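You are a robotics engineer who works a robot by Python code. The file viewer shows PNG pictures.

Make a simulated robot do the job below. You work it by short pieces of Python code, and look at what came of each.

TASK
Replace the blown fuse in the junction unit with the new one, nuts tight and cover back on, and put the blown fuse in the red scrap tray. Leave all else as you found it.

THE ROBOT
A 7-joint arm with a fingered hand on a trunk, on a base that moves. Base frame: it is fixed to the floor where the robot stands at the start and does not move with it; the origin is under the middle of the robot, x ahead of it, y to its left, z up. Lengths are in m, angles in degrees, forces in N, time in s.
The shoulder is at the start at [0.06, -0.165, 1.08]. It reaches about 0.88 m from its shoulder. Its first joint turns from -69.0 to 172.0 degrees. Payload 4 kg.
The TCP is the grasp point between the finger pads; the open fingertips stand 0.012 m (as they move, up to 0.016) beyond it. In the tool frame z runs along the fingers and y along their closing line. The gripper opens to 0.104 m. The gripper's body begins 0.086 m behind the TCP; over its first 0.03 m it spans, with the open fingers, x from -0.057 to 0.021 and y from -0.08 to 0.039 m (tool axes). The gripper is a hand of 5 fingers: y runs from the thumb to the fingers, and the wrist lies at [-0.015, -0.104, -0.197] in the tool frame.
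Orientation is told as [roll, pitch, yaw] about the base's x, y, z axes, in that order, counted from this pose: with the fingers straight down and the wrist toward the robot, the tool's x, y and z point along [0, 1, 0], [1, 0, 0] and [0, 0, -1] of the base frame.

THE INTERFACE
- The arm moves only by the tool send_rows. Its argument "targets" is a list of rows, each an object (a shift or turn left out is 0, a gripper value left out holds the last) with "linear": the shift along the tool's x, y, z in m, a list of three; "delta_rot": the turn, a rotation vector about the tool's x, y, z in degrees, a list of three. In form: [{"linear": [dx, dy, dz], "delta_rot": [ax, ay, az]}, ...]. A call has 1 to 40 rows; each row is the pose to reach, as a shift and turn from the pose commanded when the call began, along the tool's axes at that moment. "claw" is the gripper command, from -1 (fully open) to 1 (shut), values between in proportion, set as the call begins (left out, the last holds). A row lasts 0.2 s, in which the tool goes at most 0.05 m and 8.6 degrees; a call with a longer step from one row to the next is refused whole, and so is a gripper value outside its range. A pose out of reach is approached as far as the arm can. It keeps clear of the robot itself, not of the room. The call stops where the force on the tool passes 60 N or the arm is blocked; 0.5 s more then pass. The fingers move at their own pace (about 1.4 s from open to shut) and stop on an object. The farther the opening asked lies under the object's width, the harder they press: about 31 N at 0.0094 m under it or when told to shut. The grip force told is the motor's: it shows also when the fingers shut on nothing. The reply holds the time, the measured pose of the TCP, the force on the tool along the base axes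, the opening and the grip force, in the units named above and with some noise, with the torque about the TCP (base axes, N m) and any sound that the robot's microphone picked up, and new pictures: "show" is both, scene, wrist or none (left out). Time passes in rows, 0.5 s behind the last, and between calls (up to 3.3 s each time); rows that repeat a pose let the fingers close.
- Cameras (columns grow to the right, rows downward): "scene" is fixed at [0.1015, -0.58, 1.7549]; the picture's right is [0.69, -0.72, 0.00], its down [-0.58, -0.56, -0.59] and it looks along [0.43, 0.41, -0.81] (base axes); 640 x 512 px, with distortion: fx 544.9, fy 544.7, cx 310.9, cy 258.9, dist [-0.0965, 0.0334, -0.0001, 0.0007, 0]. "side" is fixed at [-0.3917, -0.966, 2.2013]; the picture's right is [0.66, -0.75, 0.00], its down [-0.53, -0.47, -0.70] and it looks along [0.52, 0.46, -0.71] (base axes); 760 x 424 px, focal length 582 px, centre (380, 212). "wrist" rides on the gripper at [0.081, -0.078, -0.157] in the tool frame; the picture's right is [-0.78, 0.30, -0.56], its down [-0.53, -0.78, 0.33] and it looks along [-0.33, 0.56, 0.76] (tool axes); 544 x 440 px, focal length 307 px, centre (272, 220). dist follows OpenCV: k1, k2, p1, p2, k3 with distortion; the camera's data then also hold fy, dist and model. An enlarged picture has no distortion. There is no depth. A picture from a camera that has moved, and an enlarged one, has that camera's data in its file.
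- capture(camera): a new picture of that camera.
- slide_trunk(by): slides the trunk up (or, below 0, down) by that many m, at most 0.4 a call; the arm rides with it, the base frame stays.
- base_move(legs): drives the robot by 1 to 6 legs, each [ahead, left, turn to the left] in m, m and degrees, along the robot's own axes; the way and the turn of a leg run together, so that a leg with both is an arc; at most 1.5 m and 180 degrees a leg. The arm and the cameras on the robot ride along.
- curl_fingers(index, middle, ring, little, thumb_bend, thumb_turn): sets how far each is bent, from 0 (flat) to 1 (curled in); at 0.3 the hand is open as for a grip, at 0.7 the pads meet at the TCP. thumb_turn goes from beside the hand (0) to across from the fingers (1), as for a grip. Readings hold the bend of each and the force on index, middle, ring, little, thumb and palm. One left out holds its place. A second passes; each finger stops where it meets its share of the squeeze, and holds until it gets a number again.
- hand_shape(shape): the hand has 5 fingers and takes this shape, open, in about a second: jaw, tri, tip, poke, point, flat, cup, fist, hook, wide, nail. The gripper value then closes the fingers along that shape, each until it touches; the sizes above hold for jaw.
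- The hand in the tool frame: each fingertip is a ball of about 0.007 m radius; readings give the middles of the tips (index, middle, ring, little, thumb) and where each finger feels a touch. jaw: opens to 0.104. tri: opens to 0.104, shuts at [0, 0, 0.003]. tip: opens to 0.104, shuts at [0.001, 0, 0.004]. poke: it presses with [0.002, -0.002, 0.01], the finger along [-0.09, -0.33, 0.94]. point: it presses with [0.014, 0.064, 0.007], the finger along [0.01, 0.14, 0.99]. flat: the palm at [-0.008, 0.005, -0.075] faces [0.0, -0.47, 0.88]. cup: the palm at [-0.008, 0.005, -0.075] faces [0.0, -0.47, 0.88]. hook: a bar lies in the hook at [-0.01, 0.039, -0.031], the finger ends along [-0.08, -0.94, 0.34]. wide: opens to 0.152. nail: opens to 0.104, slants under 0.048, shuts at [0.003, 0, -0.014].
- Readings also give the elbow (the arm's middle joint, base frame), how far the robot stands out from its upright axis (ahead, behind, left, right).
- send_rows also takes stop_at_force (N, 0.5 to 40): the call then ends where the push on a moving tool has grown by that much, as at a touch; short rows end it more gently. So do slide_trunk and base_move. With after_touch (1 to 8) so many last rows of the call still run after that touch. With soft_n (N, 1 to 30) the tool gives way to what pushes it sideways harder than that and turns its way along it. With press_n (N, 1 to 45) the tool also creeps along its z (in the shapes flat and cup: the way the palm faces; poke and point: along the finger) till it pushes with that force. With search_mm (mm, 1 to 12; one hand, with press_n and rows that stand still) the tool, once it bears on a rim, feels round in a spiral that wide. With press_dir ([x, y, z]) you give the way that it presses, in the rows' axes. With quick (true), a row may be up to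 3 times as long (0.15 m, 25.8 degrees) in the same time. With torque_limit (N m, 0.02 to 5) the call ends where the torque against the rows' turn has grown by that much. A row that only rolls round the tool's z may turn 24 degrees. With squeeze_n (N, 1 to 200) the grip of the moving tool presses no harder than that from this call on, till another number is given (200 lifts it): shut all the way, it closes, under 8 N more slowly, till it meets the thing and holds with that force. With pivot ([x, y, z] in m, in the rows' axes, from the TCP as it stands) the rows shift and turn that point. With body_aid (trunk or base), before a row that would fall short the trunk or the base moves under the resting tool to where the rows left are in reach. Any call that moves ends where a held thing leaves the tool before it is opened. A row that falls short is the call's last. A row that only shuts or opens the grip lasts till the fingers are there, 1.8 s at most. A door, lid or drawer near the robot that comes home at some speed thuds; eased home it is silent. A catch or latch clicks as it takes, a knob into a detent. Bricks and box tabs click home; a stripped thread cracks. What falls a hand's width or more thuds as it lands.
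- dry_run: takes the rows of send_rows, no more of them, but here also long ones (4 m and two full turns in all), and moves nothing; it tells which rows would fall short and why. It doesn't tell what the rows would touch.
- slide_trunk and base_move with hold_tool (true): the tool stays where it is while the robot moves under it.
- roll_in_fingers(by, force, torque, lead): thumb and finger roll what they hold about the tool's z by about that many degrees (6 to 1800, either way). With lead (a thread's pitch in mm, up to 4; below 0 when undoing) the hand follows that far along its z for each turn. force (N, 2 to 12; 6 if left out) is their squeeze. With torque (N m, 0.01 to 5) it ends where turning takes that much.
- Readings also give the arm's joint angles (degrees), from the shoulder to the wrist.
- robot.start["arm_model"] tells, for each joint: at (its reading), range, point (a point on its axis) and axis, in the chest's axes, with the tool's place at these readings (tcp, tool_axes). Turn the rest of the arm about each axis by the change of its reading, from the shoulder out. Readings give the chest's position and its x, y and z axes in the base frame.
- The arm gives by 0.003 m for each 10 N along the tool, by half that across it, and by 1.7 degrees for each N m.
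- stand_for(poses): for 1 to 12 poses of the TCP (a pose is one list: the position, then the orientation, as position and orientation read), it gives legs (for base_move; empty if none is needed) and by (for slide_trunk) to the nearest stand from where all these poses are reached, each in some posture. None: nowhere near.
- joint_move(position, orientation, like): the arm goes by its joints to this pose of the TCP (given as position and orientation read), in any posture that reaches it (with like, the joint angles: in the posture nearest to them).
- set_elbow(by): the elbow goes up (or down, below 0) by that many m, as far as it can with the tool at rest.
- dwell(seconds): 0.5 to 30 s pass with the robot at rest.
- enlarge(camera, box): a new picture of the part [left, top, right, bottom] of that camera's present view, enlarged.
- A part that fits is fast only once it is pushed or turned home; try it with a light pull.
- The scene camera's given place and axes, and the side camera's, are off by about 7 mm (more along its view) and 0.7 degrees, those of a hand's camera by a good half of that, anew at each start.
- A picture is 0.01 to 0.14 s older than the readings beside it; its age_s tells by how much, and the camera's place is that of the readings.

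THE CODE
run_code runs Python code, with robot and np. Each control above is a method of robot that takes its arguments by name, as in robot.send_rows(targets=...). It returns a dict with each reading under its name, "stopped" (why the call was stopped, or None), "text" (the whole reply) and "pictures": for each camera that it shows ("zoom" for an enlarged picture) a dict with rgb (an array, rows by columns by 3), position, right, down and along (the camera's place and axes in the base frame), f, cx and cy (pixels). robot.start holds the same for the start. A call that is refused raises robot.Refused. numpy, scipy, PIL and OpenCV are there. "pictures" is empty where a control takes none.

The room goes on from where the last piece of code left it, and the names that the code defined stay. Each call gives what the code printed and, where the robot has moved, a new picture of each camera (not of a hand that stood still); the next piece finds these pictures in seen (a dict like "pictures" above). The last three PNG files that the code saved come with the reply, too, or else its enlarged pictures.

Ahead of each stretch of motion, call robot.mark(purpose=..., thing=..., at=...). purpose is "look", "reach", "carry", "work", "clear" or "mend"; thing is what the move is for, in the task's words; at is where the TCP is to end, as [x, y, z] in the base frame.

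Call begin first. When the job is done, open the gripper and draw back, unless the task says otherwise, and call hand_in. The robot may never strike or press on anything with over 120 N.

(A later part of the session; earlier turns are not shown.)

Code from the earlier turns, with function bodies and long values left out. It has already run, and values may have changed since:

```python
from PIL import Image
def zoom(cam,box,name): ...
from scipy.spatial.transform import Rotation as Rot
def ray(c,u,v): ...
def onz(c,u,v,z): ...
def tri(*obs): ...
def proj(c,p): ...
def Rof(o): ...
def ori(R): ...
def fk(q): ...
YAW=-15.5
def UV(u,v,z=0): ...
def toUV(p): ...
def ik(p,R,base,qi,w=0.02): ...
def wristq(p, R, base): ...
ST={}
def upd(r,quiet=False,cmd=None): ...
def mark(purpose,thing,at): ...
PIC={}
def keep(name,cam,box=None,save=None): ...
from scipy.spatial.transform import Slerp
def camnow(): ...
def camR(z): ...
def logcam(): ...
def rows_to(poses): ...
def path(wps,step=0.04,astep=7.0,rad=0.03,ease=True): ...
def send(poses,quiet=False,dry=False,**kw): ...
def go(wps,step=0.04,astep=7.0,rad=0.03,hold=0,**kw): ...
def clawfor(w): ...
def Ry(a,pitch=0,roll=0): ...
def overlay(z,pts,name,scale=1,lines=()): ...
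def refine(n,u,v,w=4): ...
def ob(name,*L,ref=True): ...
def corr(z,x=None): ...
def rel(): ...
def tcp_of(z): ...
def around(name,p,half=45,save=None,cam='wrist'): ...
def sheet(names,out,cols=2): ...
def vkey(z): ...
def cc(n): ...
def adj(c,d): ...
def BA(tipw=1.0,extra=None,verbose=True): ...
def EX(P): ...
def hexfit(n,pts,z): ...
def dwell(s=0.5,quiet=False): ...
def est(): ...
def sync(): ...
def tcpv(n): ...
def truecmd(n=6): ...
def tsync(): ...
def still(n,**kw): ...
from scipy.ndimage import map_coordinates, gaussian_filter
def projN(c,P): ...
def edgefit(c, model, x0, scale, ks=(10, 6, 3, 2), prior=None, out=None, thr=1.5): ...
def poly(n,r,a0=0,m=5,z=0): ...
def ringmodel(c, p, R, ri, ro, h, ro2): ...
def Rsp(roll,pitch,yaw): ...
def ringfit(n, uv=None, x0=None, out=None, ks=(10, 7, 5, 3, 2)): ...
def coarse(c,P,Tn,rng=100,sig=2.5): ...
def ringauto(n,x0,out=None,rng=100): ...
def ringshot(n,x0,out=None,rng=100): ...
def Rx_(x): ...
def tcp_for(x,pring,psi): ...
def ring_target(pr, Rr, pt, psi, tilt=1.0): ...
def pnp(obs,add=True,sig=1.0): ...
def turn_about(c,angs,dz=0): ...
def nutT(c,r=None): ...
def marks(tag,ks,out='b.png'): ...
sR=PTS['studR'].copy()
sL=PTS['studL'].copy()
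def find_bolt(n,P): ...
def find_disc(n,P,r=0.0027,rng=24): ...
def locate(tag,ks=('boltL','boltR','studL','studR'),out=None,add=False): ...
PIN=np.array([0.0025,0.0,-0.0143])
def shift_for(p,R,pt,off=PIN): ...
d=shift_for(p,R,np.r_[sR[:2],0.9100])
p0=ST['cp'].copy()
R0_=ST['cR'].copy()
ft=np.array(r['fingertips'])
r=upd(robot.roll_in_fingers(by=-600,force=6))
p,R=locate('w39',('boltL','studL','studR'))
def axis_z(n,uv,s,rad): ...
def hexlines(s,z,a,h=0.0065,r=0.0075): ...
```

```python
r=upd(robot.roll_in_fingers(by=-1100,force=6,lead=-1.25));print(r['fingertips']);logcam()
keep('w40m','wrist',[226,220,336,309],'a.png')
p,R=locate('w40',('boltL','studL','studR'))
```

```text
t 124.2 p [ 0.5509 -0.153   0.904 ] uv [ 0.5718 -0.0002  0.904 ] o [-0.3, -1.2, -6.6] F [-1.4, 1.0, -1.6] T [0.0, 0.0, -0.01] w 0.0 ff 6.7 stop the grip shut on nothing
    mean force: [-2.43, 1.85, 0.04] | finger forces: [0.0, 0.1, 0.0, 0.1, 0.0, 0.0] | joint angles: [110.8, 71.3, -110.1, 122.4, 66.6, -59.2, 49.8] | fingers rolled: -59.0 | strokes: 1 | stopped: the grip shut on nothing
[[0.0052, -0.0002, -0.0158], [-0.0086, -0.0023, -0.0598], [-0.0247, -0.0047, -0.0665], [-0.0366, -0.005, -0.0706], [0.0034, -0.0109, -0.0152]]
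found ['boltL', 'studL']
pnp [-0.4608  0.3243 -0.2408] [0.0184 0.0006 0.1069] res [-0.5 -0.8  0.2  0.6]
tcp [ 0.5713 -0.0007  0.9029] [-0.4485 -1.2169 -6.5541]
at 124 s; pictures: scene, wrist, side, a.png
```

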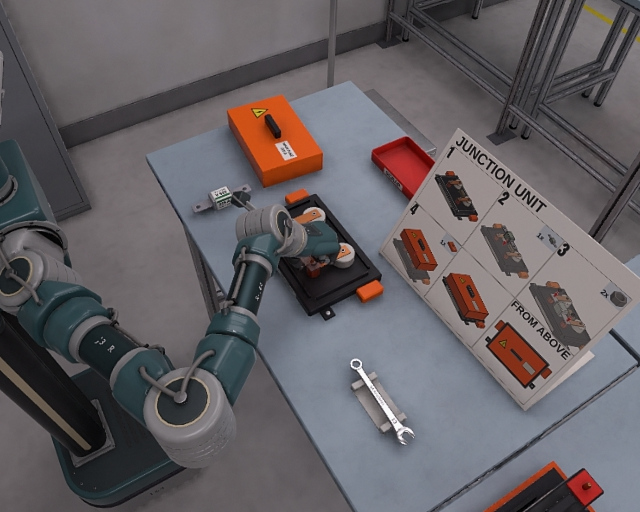

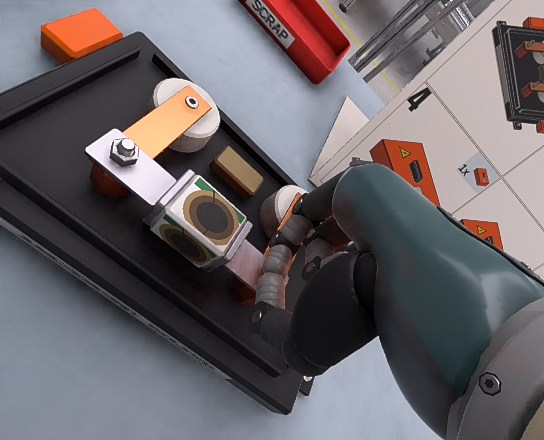

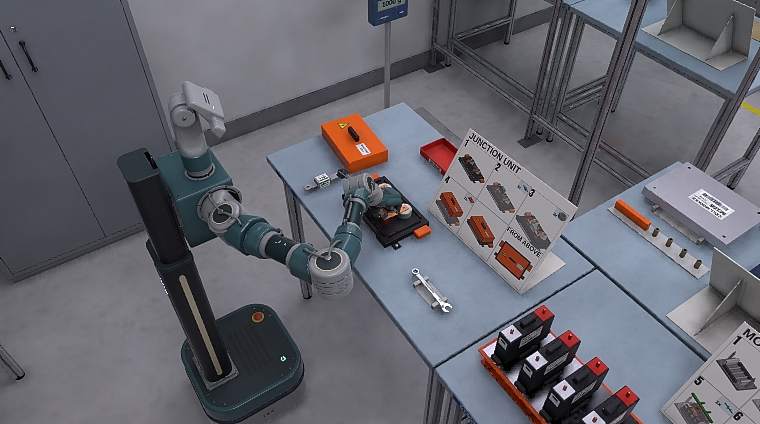

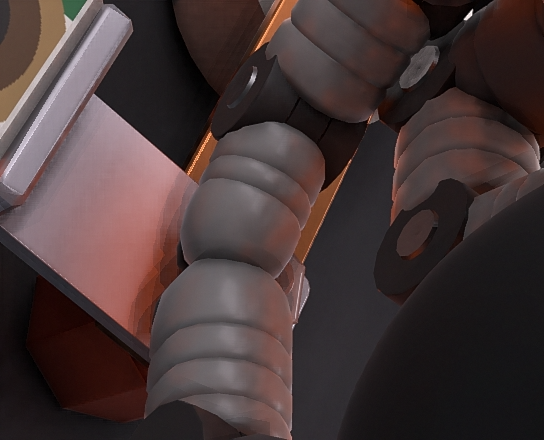

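```python
print(r['text'])
mark('mend','right nut',ST['p'])
tsync();print(toUV(ST['cp']),ori(ST['cR']))
r=still(2,claw=clawfor(0.024));print(r['fingertips'])
keep('w41m','wrist',[226,220,336,309],'a.png')
p,R=locate('w41',('boltL','studL','studR'))
```

```text
clock: 124.2
position: [0.5509, -0.153, 0.904]
orientation: [-0.3, -1.2, -6.6]
wrist_force: [-1.4, 1.0, -1.6]
mean force: [-2.43, 1.85, 0.04]
torque: [0.0, 0.0, -0.01]
gripper_width: 0.0
finger_force: 6.7
shape: nail
bend: [0.78, 1.0, 1.0, 1.0, 0.5, 1.0]
finger forces: [0.0, 0.1, 0.0, 0.1, 0.0, 0.0]
fingertips: [[0.0052, -0.0002, -0.0158], [-0.0086, -0.0023, -0.0598], [-0.0247, -0.0047, -0.0665], [-0.0366, -0.005, -0.0706], [0.0034, -0.0109, -0.0152]]
joint angles: [110.8, 71.3, -110.1, 122.4, 66.6, -59.2, 49.8]
elbow: [0.1655, -0.3151, 1.1183]
trunk travel left (down, up): [-0.575, 0.335]
robot x, y, heading: [0.1218, 0.1979, -15.1]
stands out: [0.555, 0.24, 0.24, 0.557]
chest position: [0.1187, 0.1944, 1.0795]
chest axes: [[0.9649, -0.2627, -0.0016], [0.2627, 0.9649, 0.0032], [0.0007, -0.0035, 1.0]]
fingers rolled: -59.0
strokes: 1
stopped: the grip shut on nothing
[ 0.5718 -0.0009  0.9034] [-0.6863 -1.0535 -6.7723]
t 125.5 p [ 0.5513 -0.1534  0.9045] uv [ 0.5722 -0.0005  0.9045] o [-0.3, -1.2, -6.6] F [-1.3, 0.0, 0.2] T [-0.04, 0.04, 0.0] w 0.0242 ff 0.0 stop None
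    mean force: [-0.39, 0.53, -0.11] | finger forces: [0.0, 0.0, 0.0, 0.0, 0.0, 0.0] | joint angles: [110.9, 71.3, -110.1, 122.3, 66.6, -59.2, 49.8] | joints allow a turn about the tool's z of: [130.0, -200.0]
[[0.0025, 0.0196, -0.0143], [-0.0089, -0.004, -0.0471], [-0.0256, -0.0075, -0.0556], [-0.0371, -0.0079, -0.0623], [0.0022, -0.0193, -0.0151]]
found ['boltL', 'studL']
pnp [-0.445   0.3355 -0.1813] [ 0.0183 -0.0042  0.1087] res [-0.4 -0.9  0.2  0.7]
tcp [ 0.5718 -0.0009  0.9034] [-0.4186 -1.2498 -6.5726]
at 126 s; pictures: scene, wrist, side, a.png
```

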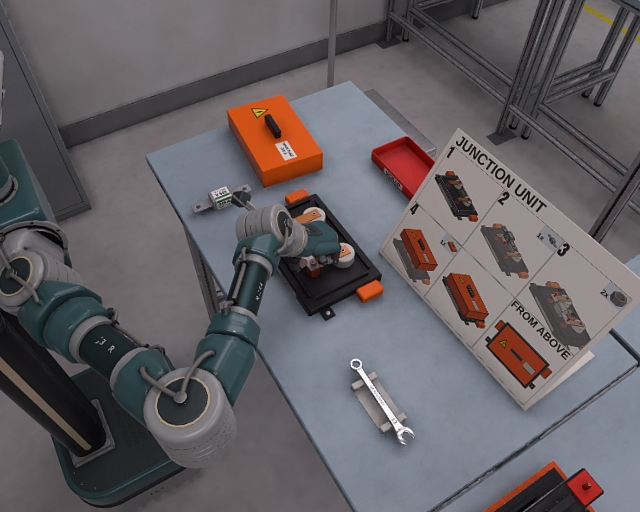

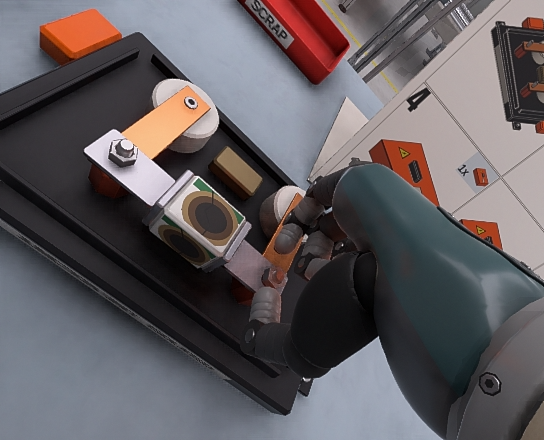

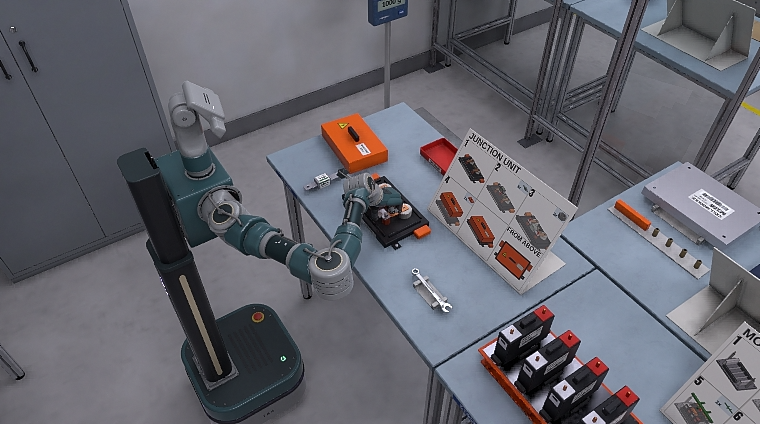

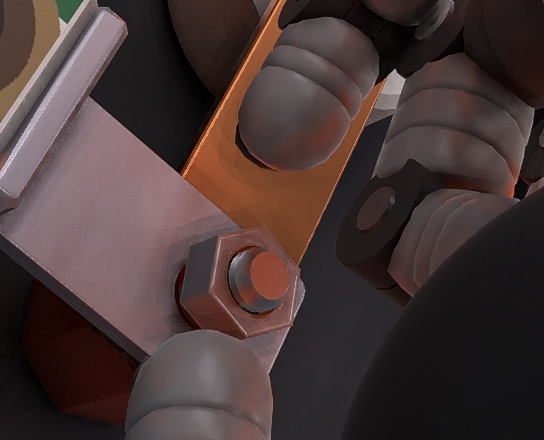

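```python
def center_on(p,R,s,z,yaw,n=3,**kw):
    Rt=Ry(yaw);D=Rt@R.T;pt=np.r_[s[:2],z]-Rt@PIN;tp=pt+D@(ST['cp']-p);tR=D@ST['cR']
    p0=ST['cp'].copy();sl=Slerp([0,1],Rot.from_matrix([ST['cR'],tR]))
    ps=[]
    for i in range(1,n+1):
        t=i/n;a=min(1,1.5*t);ps.append((p0+(tp-p0)*[a,a,t],sl(a).as_matrix()))
    return send(ps+[ps[-1]],**kw)
r=center_on(p,R,sR,0.9102,10)
p,R=locate('w42',('boltL','studL'));print('pinch',toUV(p+R@PIN))
if np.linalg.norm((p+R@PIN-sR)[:2])<0.0015 and abs((p+R@PIN)[2]-0.9102)<0.0012:
    mark('work','right nut',ST['cp'])
    r=upd(robot.roll_in_fingers(by=-600,force=6));print(r['fingertips']);logcam()
    keep('w43m','wrist',[226,220,336,309],'a.png')
    p,R=locate('w43',('boltL','studL'))
```

```text
t 126.4 p [ 0.5505 -0.1582  0.8957] uv [ 0.5728 -0.0053  0.8957] o [0.2, 0.2, -5.8] F [0.1, 0.5, 0.3] T [0.0, 0.0, 0.0] w 0.0237 ff 0.0 stop None
    finger forces: [0.0, 0.1, 0.0, 0.1, 0.0, 0.1] | joint angles: [110.1, 71.6, -110.3, 120.7, 68.8, -58.2, 46.8] | joints allow a turn about the tool's z of: [130.0, -200.0]
found ['boltL', 'studL']
pnp [ 0.3844 -0.3031  0.5757] [-0.0077 -0.1025  0.0733] res [-0.3 -1.4  0.3  0.7]
tcp [ 0.5727 -0.0061  0.8959] [ 0.1938  0.1184 -5.8355]
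pinch [ 0.5723 -0.0037  0.9102]
t 153.0 p [ 0.5505 -0.1581  0.8957] uv [ 0.5727 -0.0052  0.8957] o [0.2, 0.2, -5.8] F [0.2, 0.9, -0.2] T [0.02, -0.02, 0.01] w 0.0156 ff 0.0 stop None
    mean force: [1.25, -0.15, 0.19] | finger forces: [0.1, 0.0, 0.1, 0.0, 0.1, 0.0] | joint angles: [110.1, 71.6, -110.3, 120.7, 68.8, -58.3, 46.8] | fingers rolled: -481.0 | strokes: 12
[[0.0081, 0.0147, -0.0133], [-0.0078, -0.004, -0.0518], [-0.0242, -0.007, -0.0576], [-0.0359, -0.0064, -0.0639], [-0.0021, -0.0151, -0.0145]]
found ['boltL', 'studL']
pnp [ 0.3667 -0.307   0.5914] [-0.0079 -0.107   0.0772] res [-0.3 -1.5  0.3  0.8]
tcp [ 0.5727 -0.006   0.8958] [ 0.1842  0.1014 -5.8315]
at 153 s; pictures: scene, wrist, side, a.png
```

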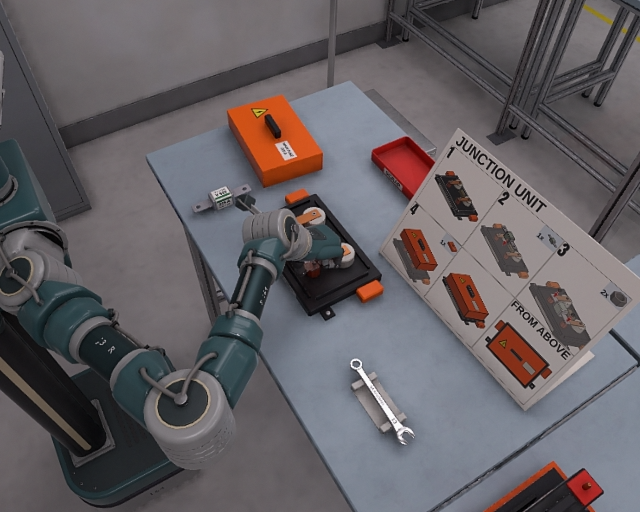

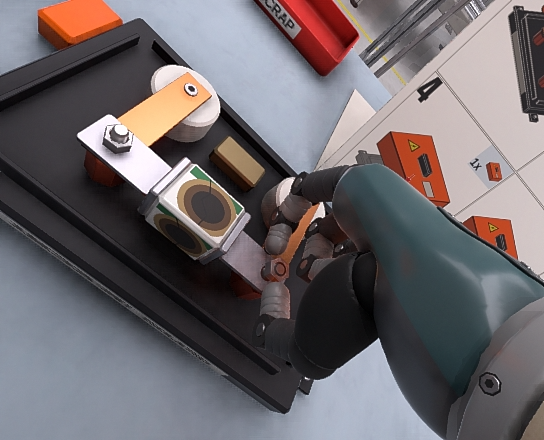

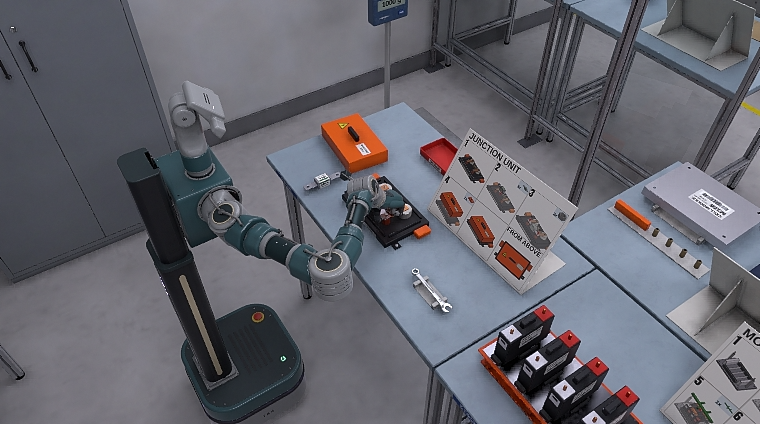

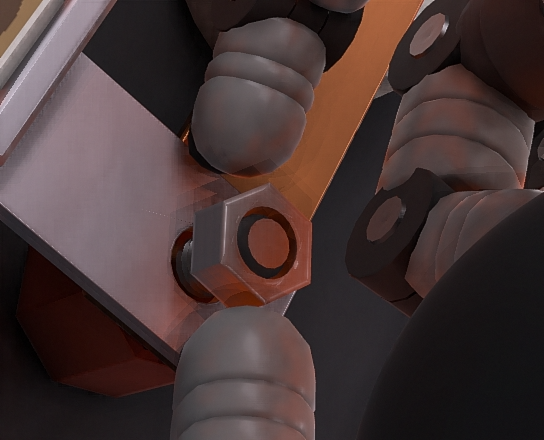

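```python
def nutmodel(c,p,R,rh=0.0075,rb=0.0041,h=0.0065):
    # p centre of top face; R z up
    cl=R.T@(c['position']-p)
    A,TA=poly(6,rh,m=8,z=-0.0004);B,TB=poly(36,rb,m=1);C,TC=poly(6,rh,m=8,z=-h+0.0004);A2,_=poly(6,rh-0.0003,m=8)
    nrm=np.c_[TA[:,1],-TA[:,0]];facing=(nrm*(cl[:2]-A[:,:2])).sum(1)>0
    A=np.where(facing[:,None],A2,A)
    P=np.r_[A,B,C];T=np.r_[TA,TB,TC];vis=np.r_[np.ones(48+36,bool),facing]
    return P@R.T+p,T@R.T,vis
def Rz_(a): return Rot.from_euler('z',a+YAW,degrees=True).as_matrix()
def edgescore(c,P,T,G):
    U=projN(c,P);D=projN(c,P+T*1e-5)-U;D/=np.linalg.norm(D,axis=1)[:,None];N=np.c_[-D[:,1],D[:,0]]
    s=0
    for gy,gx in G:
        s=s+(map_coordinates(gx,[U[:,1]-.5,U[:,0]-.5],order=1)*N[:,0]+map_coordinates(gy,[U[:,1]-.5,U[:,0]-.5],order=1)*N[:,1])**2
    return np.mean(s**0.25)
def nut_on_stud(n,s,zr=(0.907,0.923),out=None):
    c=cc(n);G=[np.gradient(gaussian_filter(c['rgb'][...,k].astype(float),1.8)) for k in range(3)];best=(-1,)
    for z in np.arange(*zr,0.0004):
        for a in range(0,60,4):
            P,T,v=nutmodel(c,np.r_[s[:2],z],Rz_(a));sc=edgescore(c,P[v],T[v],G)
            if sc>best[0]: best=(sc,z,a)
    m=lambda x,_: nutmodel(c,np.r_[x[2],x[3],x[0]],Rz_(x[1]))
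    x,e,k=edgefit(c,m,[best[1],best[2],s[0],s[1]],[1e-3,1,1e-3,1e-3],ks=(4,3,2),prior=lambda y:(y[2:]-s[:2])/0.00008,out=out)
    print(n,'nut top',round(x[0],4),'angle',round(x[1]%60,1),'off',(toUV([x[2],x[3],0])-toUV([s[0],s[1],0]))[:2]*1000,e,k);return x
for n in ('w37studR','w38m','w39m','w41m'): nut_on_stud(n,sR)
nut_on_stud('w37studL',sL)
x=nut_on_stud('w43m',sR,out='a.png')
```

```text
w37studR nut top 0.9089 angle 43.9 off [0.0026 0.0569] 0.74 99
w38m nut top 0.9088 angle 43.6 off [0.0268 0.025 ] 0.59 96
w39m nut top 0.9118 angle 21.3 off [-0.0698  0.2292] 0.75 93
w41m nut top 0.9116 angle 18.8 off [0.0398 0.031 ] 0.5 91
w37studL nut top 0.9093 angle 34.0 off [-0.0378  0.0663] 0.25 83
w43m nut top 0.9167 angle 27.0 off [-1.3726  1.4803] 0.4 98
at 153 s; pictures: a.png
```

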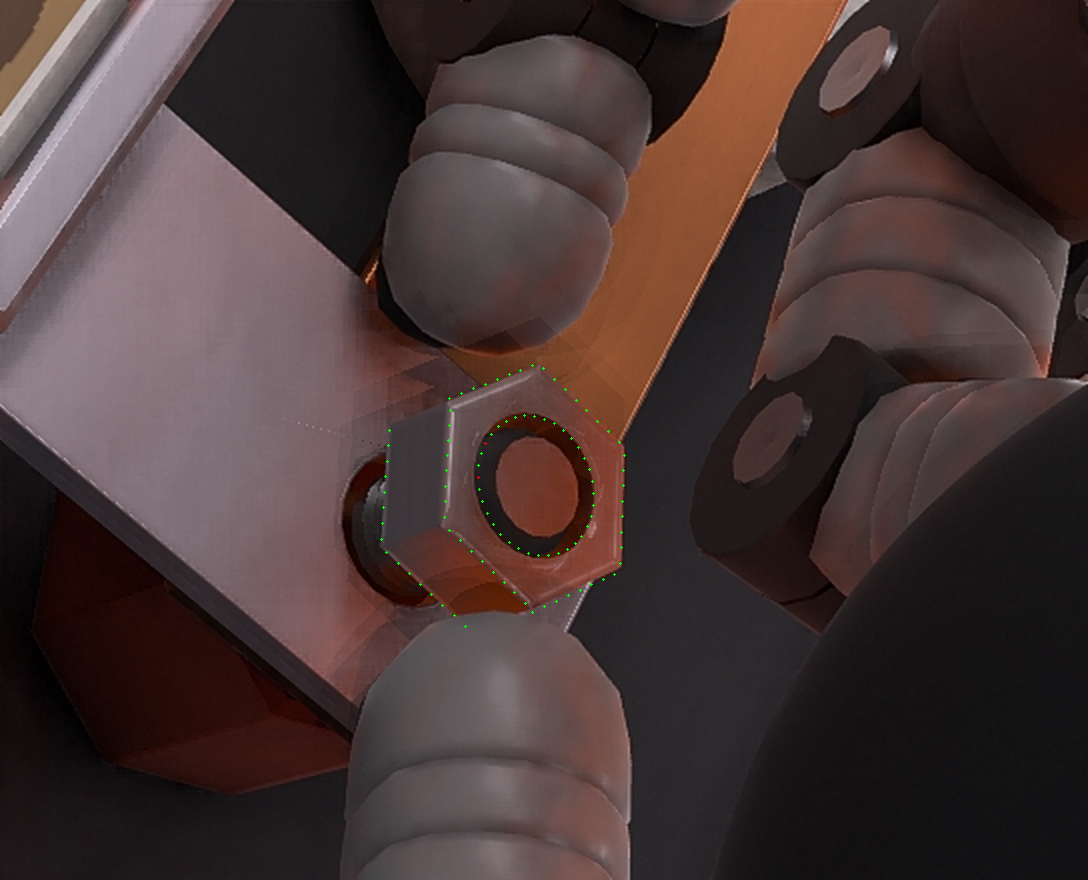

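```python
def nut_on_stud(n,s,zr=(0.907,0.923),out=None):
    c=cc(n);G=[np.gradient(gaussian_filter(c['rgb'][...,k].astype(float),1.8)) for k in range(3)];best=(-1,)
    for z in np.arange(*zr,0.0004):
        for a in range(0,60,4):
            P,T,v=nutmodel(c,np.r_[s[:2],z],Rz_(a));sc=edgescore(c,P[v],T[v],G)
            if sc>best[0]: best=(sc,z,a)
    m=lambda x,_: nutmodel(c,np.r_[s[:2],x[0]],Rz_(x[1]))
    x,e,k=edgefit(c,m,[best[1],best[2]],[1e-3,1],ks=(4,3,2),out=out)
    print(n,'nut top',round(x[0],4),'angle',round(x[1]%60,1),e,k);return x
nut_on_stud('w43m',sR)
def bump(d,n=2,**kw): return send([(ST['cp']+np.array(d),ST['cR'])]*n,**kw)
tsync();r=bump([0,0,0.002],1)
r=upd(robot.roll_in_fingers(by=-600,force=6));print(r['fingertips']);logcam()
keep('w44m','wrist',[226,220,336,309])
p,R=locate('w44',('boltL','studL'));print('pinch',toUV(p+R@PIN))
x=nut_on_stud('w44m',sR,out='a.png')
```

```text
w43m nut top 0.914 angle 22.6 0.94 78
t 153.5 p [ 0.5492 -0.1597  0.8988] uv [ 0.5719 -0.0071  0.8988] o [0.2, 0.2, -5.8] F [0.1, 1.2, -0.9] T [0.04, -0.02, 0.0] w 0.0199 ff 0.0 stop None
    finger forces: [0.0, 0.0, 0.0, 0.0, 0.0, 0.1] | joint angles: [110.3, 71.7, -110.1, 120.7, 69.1, -58.4, 46.5] | joints allow a turn about the tool's z of: [130.0, -200.0]
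t 180.2 p [ 0.5492 -0.1599  0.8987] uv [ 0.572  -0.0073  0.8987] o [0.2, 0.2, -5.8] F [-0.3, -0.3, 0.0] T [-0.01, -0.01, 0.01] w 0.016 ff 0.1 stop None
    mean force: [0.46, -0.04, 0.06] | finger forces: [0.1, 0.0, 0.1, 0.0, 0.0, 0.0] | joint angles: [110.3, 71.7, -110.1, 120.7, 69.0, -58.4, 46.6] | fingers rolled: -463.0 | strokes: 12
[[0.0087, 0.0136, -0.0144], [-0.0079, -0.0023, -0.0506], [-0.0249, -0.0065, -0.0584], [-0.0365, -0.0067, -0.0652], [-0.0025, -0.0135, -0.0161]]
found ['boltL', 'studL']
pnp [ 0.1958 -0.4003 -0.0672] [-0.0069 -0.0307  0.0845] res [-0.7 -0.9  0.5  0.6]
tcp [ 0.5725 -0.0068  0.8978] [ 0.223   0.1358 -5.7902]
pinch [ 0.5721 -0.0044  0.9121]
w44m nut top 0.9138 angle 47.0 1.14 101
at 180 s; pictures: scene, wrist, side, a.png
```

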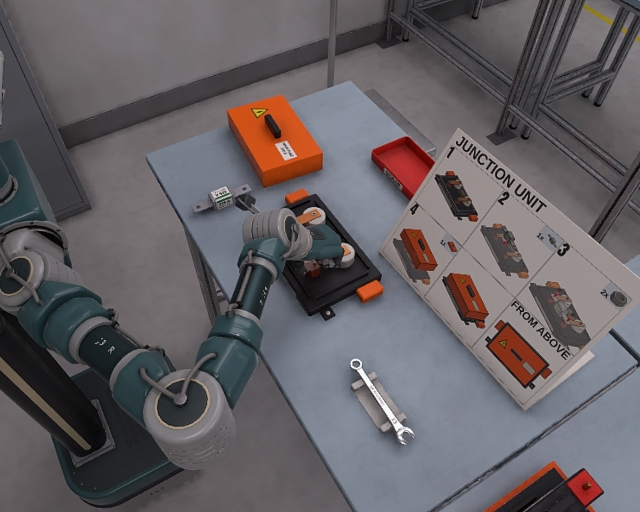

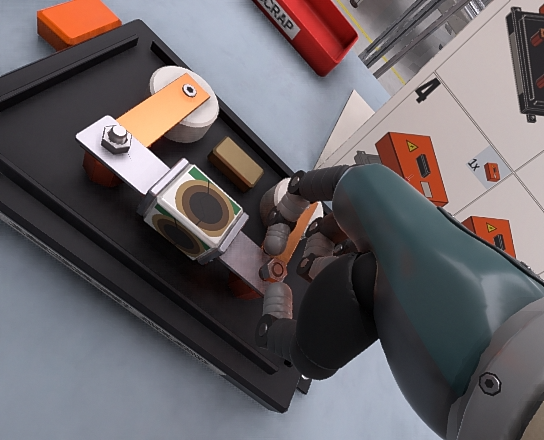

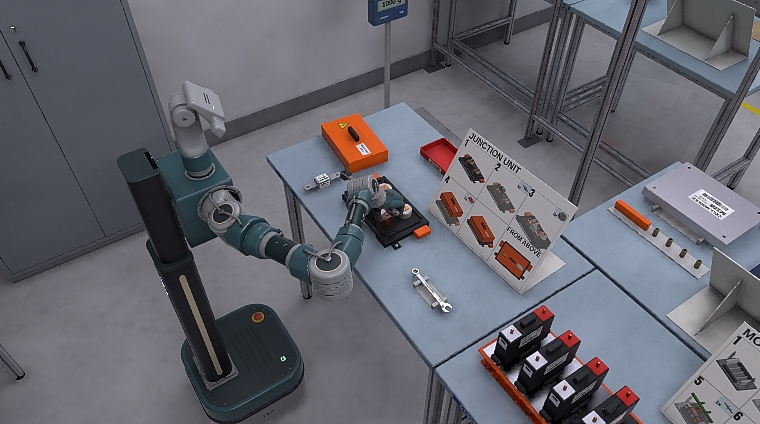

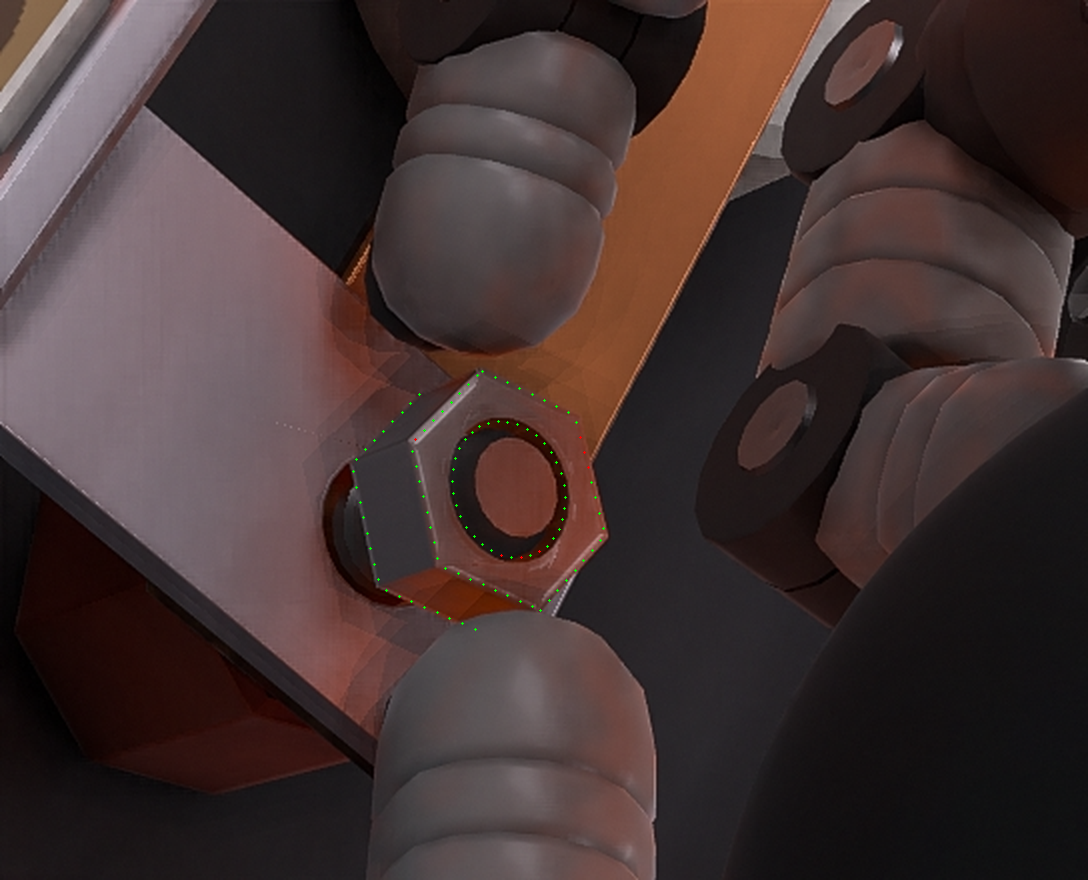

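```python
mark('reach','right nut',ST['cp'])
r=still(1,claw=1.0,squeeze_n=6);print(r['fingertips'])
keep('w45m','wrist',[226,220,336,309],'a.png')
NUTSPOT={'R':UV(0.63,-0.165,0.85),'L':UV(0.63,-0.21,0.85)}
if r['gripper_width']>0.007:
    mark('carry','right nut',NUTSPOT['R']-[0,0,0.006])
    p0=ST['cp'].copy()
    r=send([(p0+[0,0,dz],ST['cR']) for dz in (0.002,0.005,0.009,0.014)],stop_at_force=3);print(r['fingertips'])
    keep('w46m','wrist',[226,220,336,309],'b.png')
```

```text
t 181.3 p [ 0.5494 -0.16    0.8986] uv [ 0.5722 -0.0074  0.8986] o [0.2, 0.2, -5.8] F [2.0, 0.5, 1.0] T [0.02, -0.02, 0.06] w 0.0092 ff 5.5 stop None
    mean force: [0.15, -0.3, 0.1] | finger forces: [4.3, 0.0, 0.0, 0.0, 3.5, 0.1] | touch: [[0.003, 0.0062, -0.0141], -, -, -, [0.0027, -0.0066, -0.0154]] | joint angles: [110.3, 71.7, -110.1, 120.7, 69.0, -58.4, 46.6] | joints allow a turn about the tool's z of: [130.0, -200.0]
[[0.004, 0.0107, -0.0143], [-0.0089, -0.0034, -0.0523], [-0.0253, -0.0068, -0.0601], [-0.0357, -0.0086, -0.0658], [0.0027, -0.0132, -0.0165]]
t 182.4 p [ 0.5505 -0.1592  0.9001] uv [ 0.573  -0.0063  0.9001] o [0.2, 0.2, -5.8] F [1.6, 0.2, -1.1] T [0.0, 0.02, -0.04] w 0.008 ff 5.6 stop stopped in row 3: the force on the tool changed by as much as was asked; the commanded pose now lies on the row's line, as far along as the tool got
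    finger forces: [6.2, 0.0, 0.0, 0.0, 3.4, 0.0] | touch: [[0.0025, 0.0072, -0.0116], -, -, -, [0.0031, -0.0069, -0.0138]] | joint angles: [110.4, 71.8, -109.9, 120.8, 69.3, -58.7, 46.4] | joints allow a turn about the tool's z of: [130.0, -200.0] | stopped in row 3: the force on the tool changed by as much as was asked; the commanded pose now lies on the row's line, as far along as the tool got
[[0.003, 0.0115, -0.0123], [-0.009, -0.0024, -0.0589], [-0.0257, -0.0042, -0.0646], [-0.0371, -0.0065, -0.0702], [0.0014, -0.0119, -0.0167]]
at 182 s; pictures: scene, wrist, side, a.png, b.png
```

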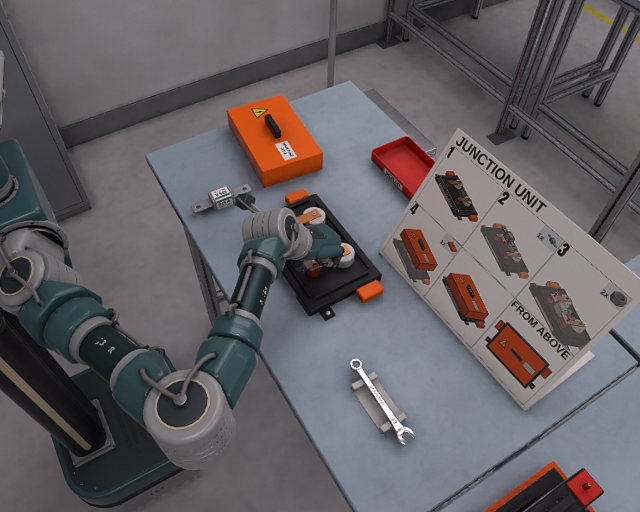

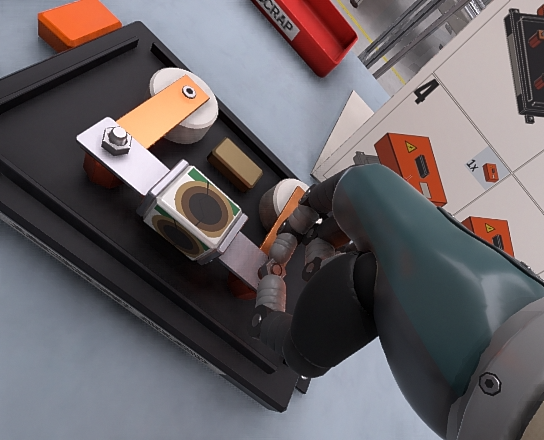

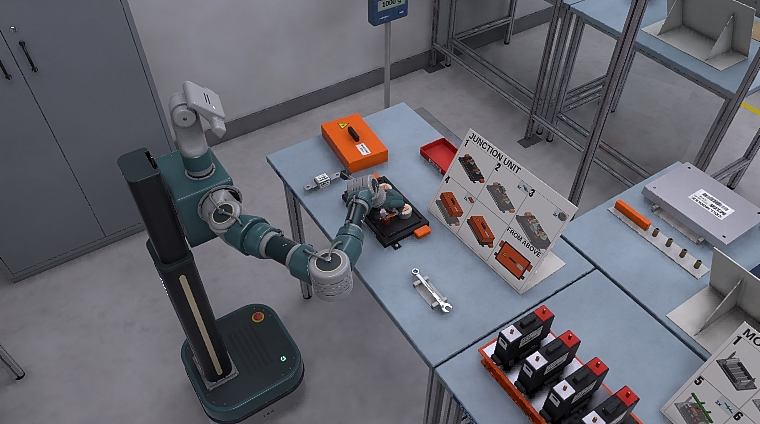

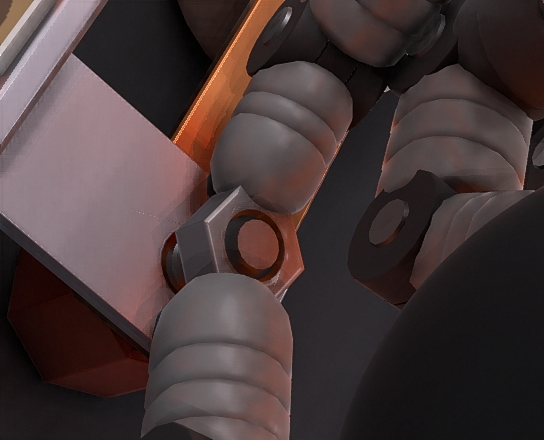

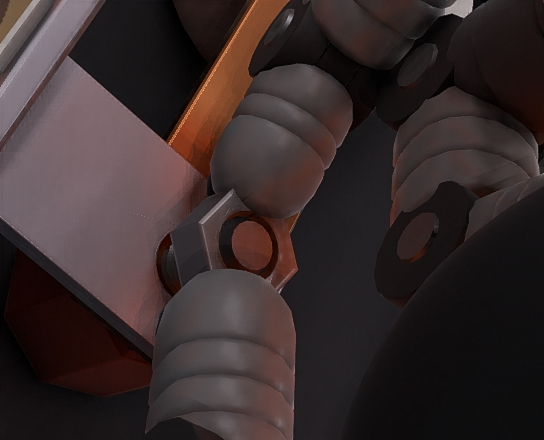

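```python
mark('work','right nut',ST['p']+[0,0,0.005])
tsync();print(toUV(ST['cp']),toUV(ST['p']))
r=still(1,claw=clawfor(0.018),quiet=True)
p,R=locate('w47',('boltL','studL'));print('pinch',toUV(p+R@PIN))
keep('w47m','wrist',[226,220,336,309]);x=nut_on_stud('w47m',sR)
r=center_on(p,R,sR,0.9097,14,n=2)
p,R=locate('w48',('boltL','studL'));print('pinch',toUV(p+R@PIN))
r=still(1,claw=1.0,squeeze_n=6);print(r['fingertips'])
keep('w48m','wrist',[226,220,336,309],'a.png')
```

```text
[ 0.5723 -0.0057  0.8999] [ 0.573  -0.0063  0.9001]
found ['boltL', 'studL']
pnp [ 0.1011  0.0262 -0.5162] [0.0134 0.0054 0.1275] res [-1.2 -0.6  0.7  0.4]
tcp [ 0.5726 -0.0064  0.8998] [ 0.3256  0.1208 -5.7813]
pinch [ 0.5722 -0.004   0.9141]
w47m nut top 0.9138 angle 46.4 0.72 85
t 184.4 p [ 0.551  -0.1592  0.8945] uv [ 0.5735 -0.0062  0.8945] o [0.0, 0.1, -1.4] F [-0.7, -0.1, -0.7] T [0.02, -0.02, 0.0] w 0.0172 ff 0.1 stop None
    finger forces: [0.0, 0.0, 0.0, 0.0, 0.0, 0.1] | joint angles: [109.6, 72.2, -109.8, 119.8, 71.5, -56.1, 40.3] | joints allow a turn about the tool's z of: [140.0, -200.0]
found ['boltL', 'studL']
pnp [-0.2337 -0.1724 -0.0088] [-0.0074 -0.0234  0.0436] res [-0.1 -0.8  0.1  0.6]
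tcp [ 0.573  -0.0062  0.8954] [ 0.0734  0.0683 -1.2967]
pinch [ 0.5724 -0.0037  0.9098]
t 185.8 p [ 0.5509 -0.1594  0.8945] uv [ 0.5735 -0.0064  0.8945] o [0.1, 0.0, -1.4] F [0.7, -0.3, 1.7] T [0.0, -0.01, 0.0] w 0.0095 ff 6.2 stop None
    mean force: [0.48, 0.14, 0.47] | finger forces: [4.5, 0.1, 0.0, 0.0, 4.2, 0.1] | touch: [[0.003, 0.0058, -0.0138], -, -, -, [0.0034, -0.0067, -0.0156]] | joint angles: [109.5, 72.3, -109.8, 119.7, 71.5, -56.0, 40.2] | joints allow a turn about the tool's z of: [140.0, -200.0]
[[0.0026, 0.0107, -0.0134], [-0.0085, -0.0036, -0.0549], [-0.025, -0.0067, -0.0628], [-0.0354, -0.0079, -0.0664], [0.003, -0.0132, -0.0151]]
at 186 s; pictures: scene, wrist, side, a.png
```

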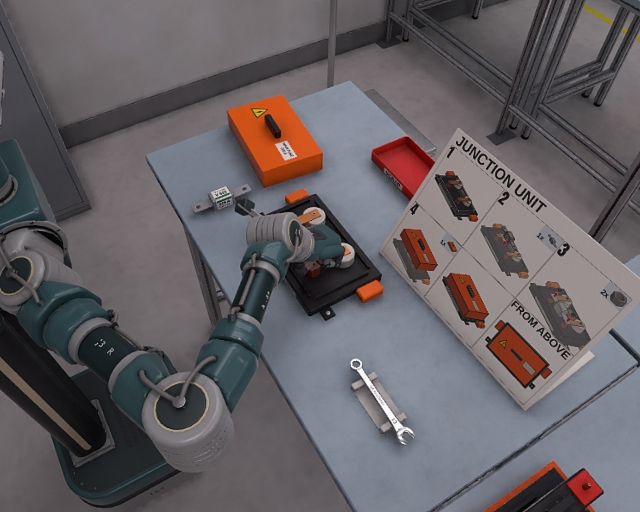

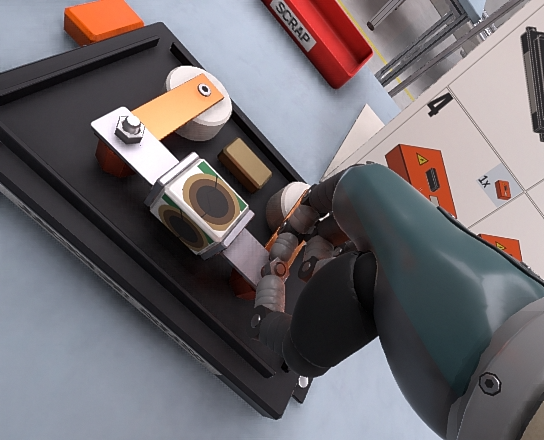

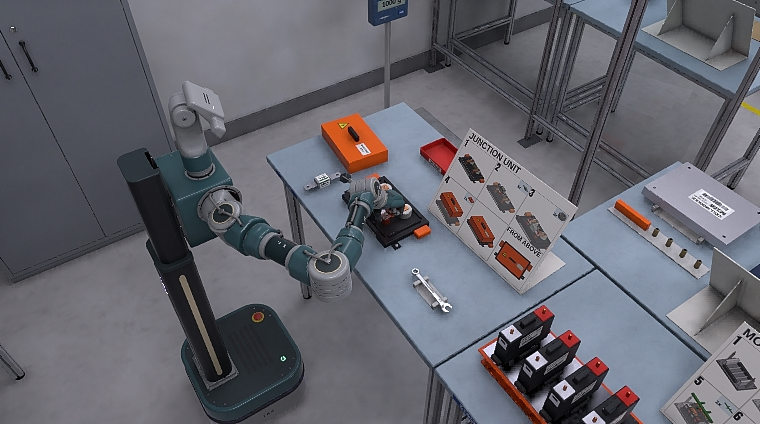

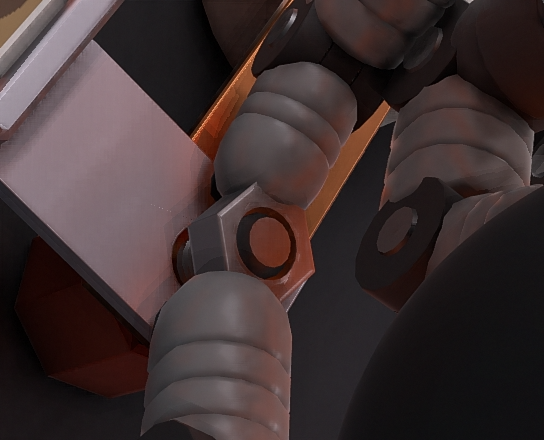

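```python
ps=turn_about(sR,[4,9,14,19,24,28],dz=0.004)
r=send(ps+[ps[-1]]*2);print(r['fingertips'])
p,R=locate('w49',('boltL','studL'));print('pinch',toUV(p+R@PIN))
keep('w49m','wrist',[226,220,336,309],'a.png');x=nut_on_stud('w49m',sR)
```

```text
t 187.6 p [ 0.5496 -0.1584  0.8985] uv [ 0.5719 -0.0058  0.8985] o [0.0, 0.3, 27.0] F [0.3, 2.8, -2.8] T [-0.04, -0.01, -0.04] w 0.0096 ff 5.6 stop None
    mean force: [0.08, 2.45, -3.14] | finger forces: [5.3, 0.1, 0.0, 0.1, 4.3, 0.1] | touch: [[0.002, 0.0074, -0.0132], -, -, -, [0.0023, -0.0068, -0.0152]] | joint angles: [106.5, 72.8, -106.2, 110.9, 97.7, -51.2, -6.2] | joints allow a turn about the tool's z of: [180.0, -170.0]
[[0.0044, 0.0119, -0.0148], [-0.0089, -0.003, -0.0582], [-0.0246, -0.0049, -0.0642], [-0.0365, -0.006, -0.0703], [0.0036, -0.013, -0.0149]]
found ['boltL', 'studL']
pnp [ 0.0527 -0.7165 -0.2617] [-0.0297 -0.0215  0.0132] res [ 0.1 -0.8 -0.   0.7]
tcp [ 0.5733 -0.0051  0.8983] [-0.175   0.0775 26.9674]
pinch [ 0.5716 -0.0032  0.9126]
w49m nut top 0.9139 angle 50.8 0.53 61
at 188 s; pictures: scene, wrist, side, a.png
```

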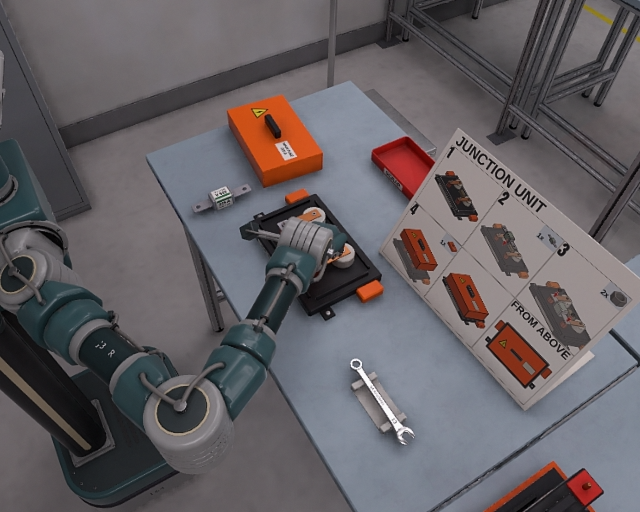

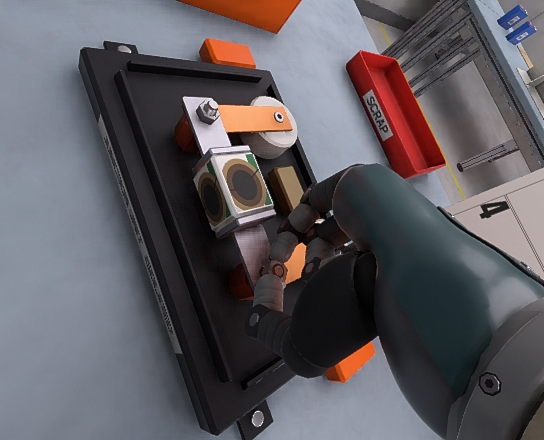

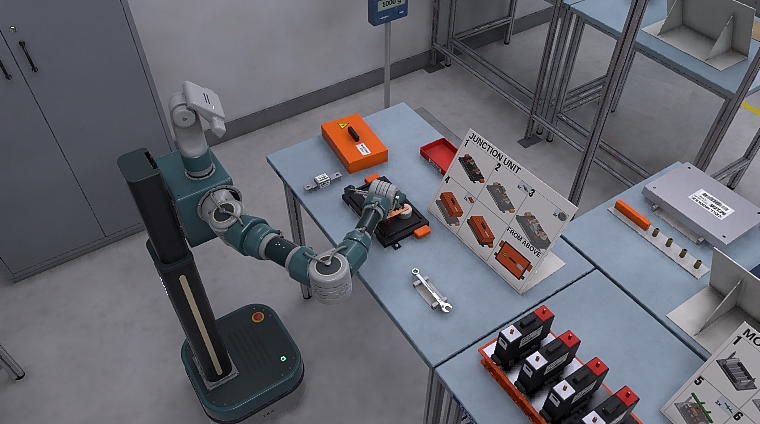

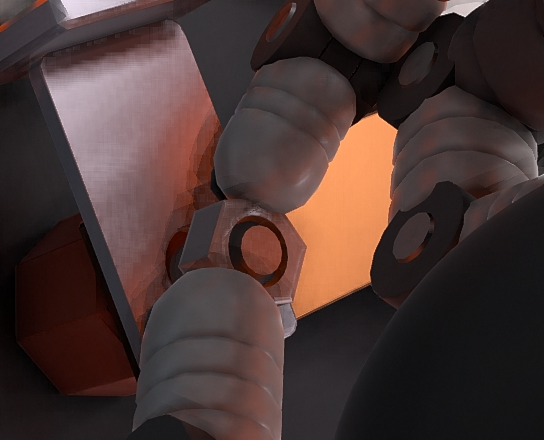

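```python
def nut6(n,x0,s=None,out=None,dims=(0.0075,0.0041,0.0065),fixdepth=False):
    c=cc(n)
    def pose(x): return x[:3],Rot.from_euler('z',YAW,degrees=True).as_matrix()@Rot.from_euler('xy',x[3:5],degrees=True).as_matrix()@Rot.from_euler('z',x[5],degrees=True).as_matrix()
    m=lambda x,_: nutmodel(c,*pose(x),*dims)
    x,e,k=edgefit(c,m,x0,[1e-3]*3+[1,1,1],ks=(5,4,3,2),out=out);return x,e,k
def nutdims(n,s,z,a):
    c=cc(n);m=lambda x,_: nutmodel(c,np.r_[x[0],x[1],z],Rz_(x[2]),*x[3:6])
    return edgefit(c,m,[s[0],s[1],a,0.0075,0.0041,0.0065],[1e-3,1e-3,1,1e-3,1e-3,1e-3],ks=(4,3,2))
for n,z,a in (('w43m',0.914,23),('w44m',0.9138,47),('w47m',0.9138,46),('w41m',0.9116,19)):
    x,e,k=nutdims(n,sR,z,a);print(n,(toUV([x[0],x[1],0])-toUV([sR[0],sR[1],0]))[:2]*1000,x[2],x[3:]*1000,e,k)
    x,e,k=nut6(n,[sR[0],sR[1],z,0,0,a]);print('   6dof',(toUV(x[:3])-toUV(sR))*1000,x[3:],e,k)
S=Image.new('RGB',(1500,1000))
for i,n in enumerate(['w41m','w43m','w44m','w45m','w47m','w49m']):
    u,v=proj(cc(n),sR);I=Image.fromarray(PIC[n]['rgb']).crop((int(u-110),int(v-80),int(u+57),int(v+87))).resize((500,500),Image.LANCZOS)
    I=Image.fromarray(np.clip(np.array(I)*1.8,0,255).astype(np.uint8));S.paste(I,(500*(i%3),500*(i//3)))
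S.save('a.png')
```

```text
w43m [0.2754 0.3297] 26.918713388393687 [7.5305 4.3356 6.7072] 0.25 100
   6dof [-1.3338  1.4285  2.1241] [-0.0758 -0.799  27.0818] 0.49 99
w44m [ 0.0512 -0.0352] 46.10346199203829 [7.6345 4.3539 6.6289] 0.3 106
   6dof [-2.0081  1.5107  2.7501] [-1.9395 -0.0062 45.6003] 0.31 104
w47m [-0.1123 -0.1431] 45.95237467574388 [7.6573 4.3564 6.6425] 0.27 104
   6dof [-2.5973  1.6829  3.4777] [-1.8976  0.4624 45.3441] 0.28 104
w41m [0.0409 0.0483] 18.316841778573277 [7.4935 3.9996 6.7452] 0.15 88
   6dof [-0.064   0.1305 -2.7094] [ 0.3207  0.4059 18.6233] 0.45 89
at 188 s; pictures: a.png
```

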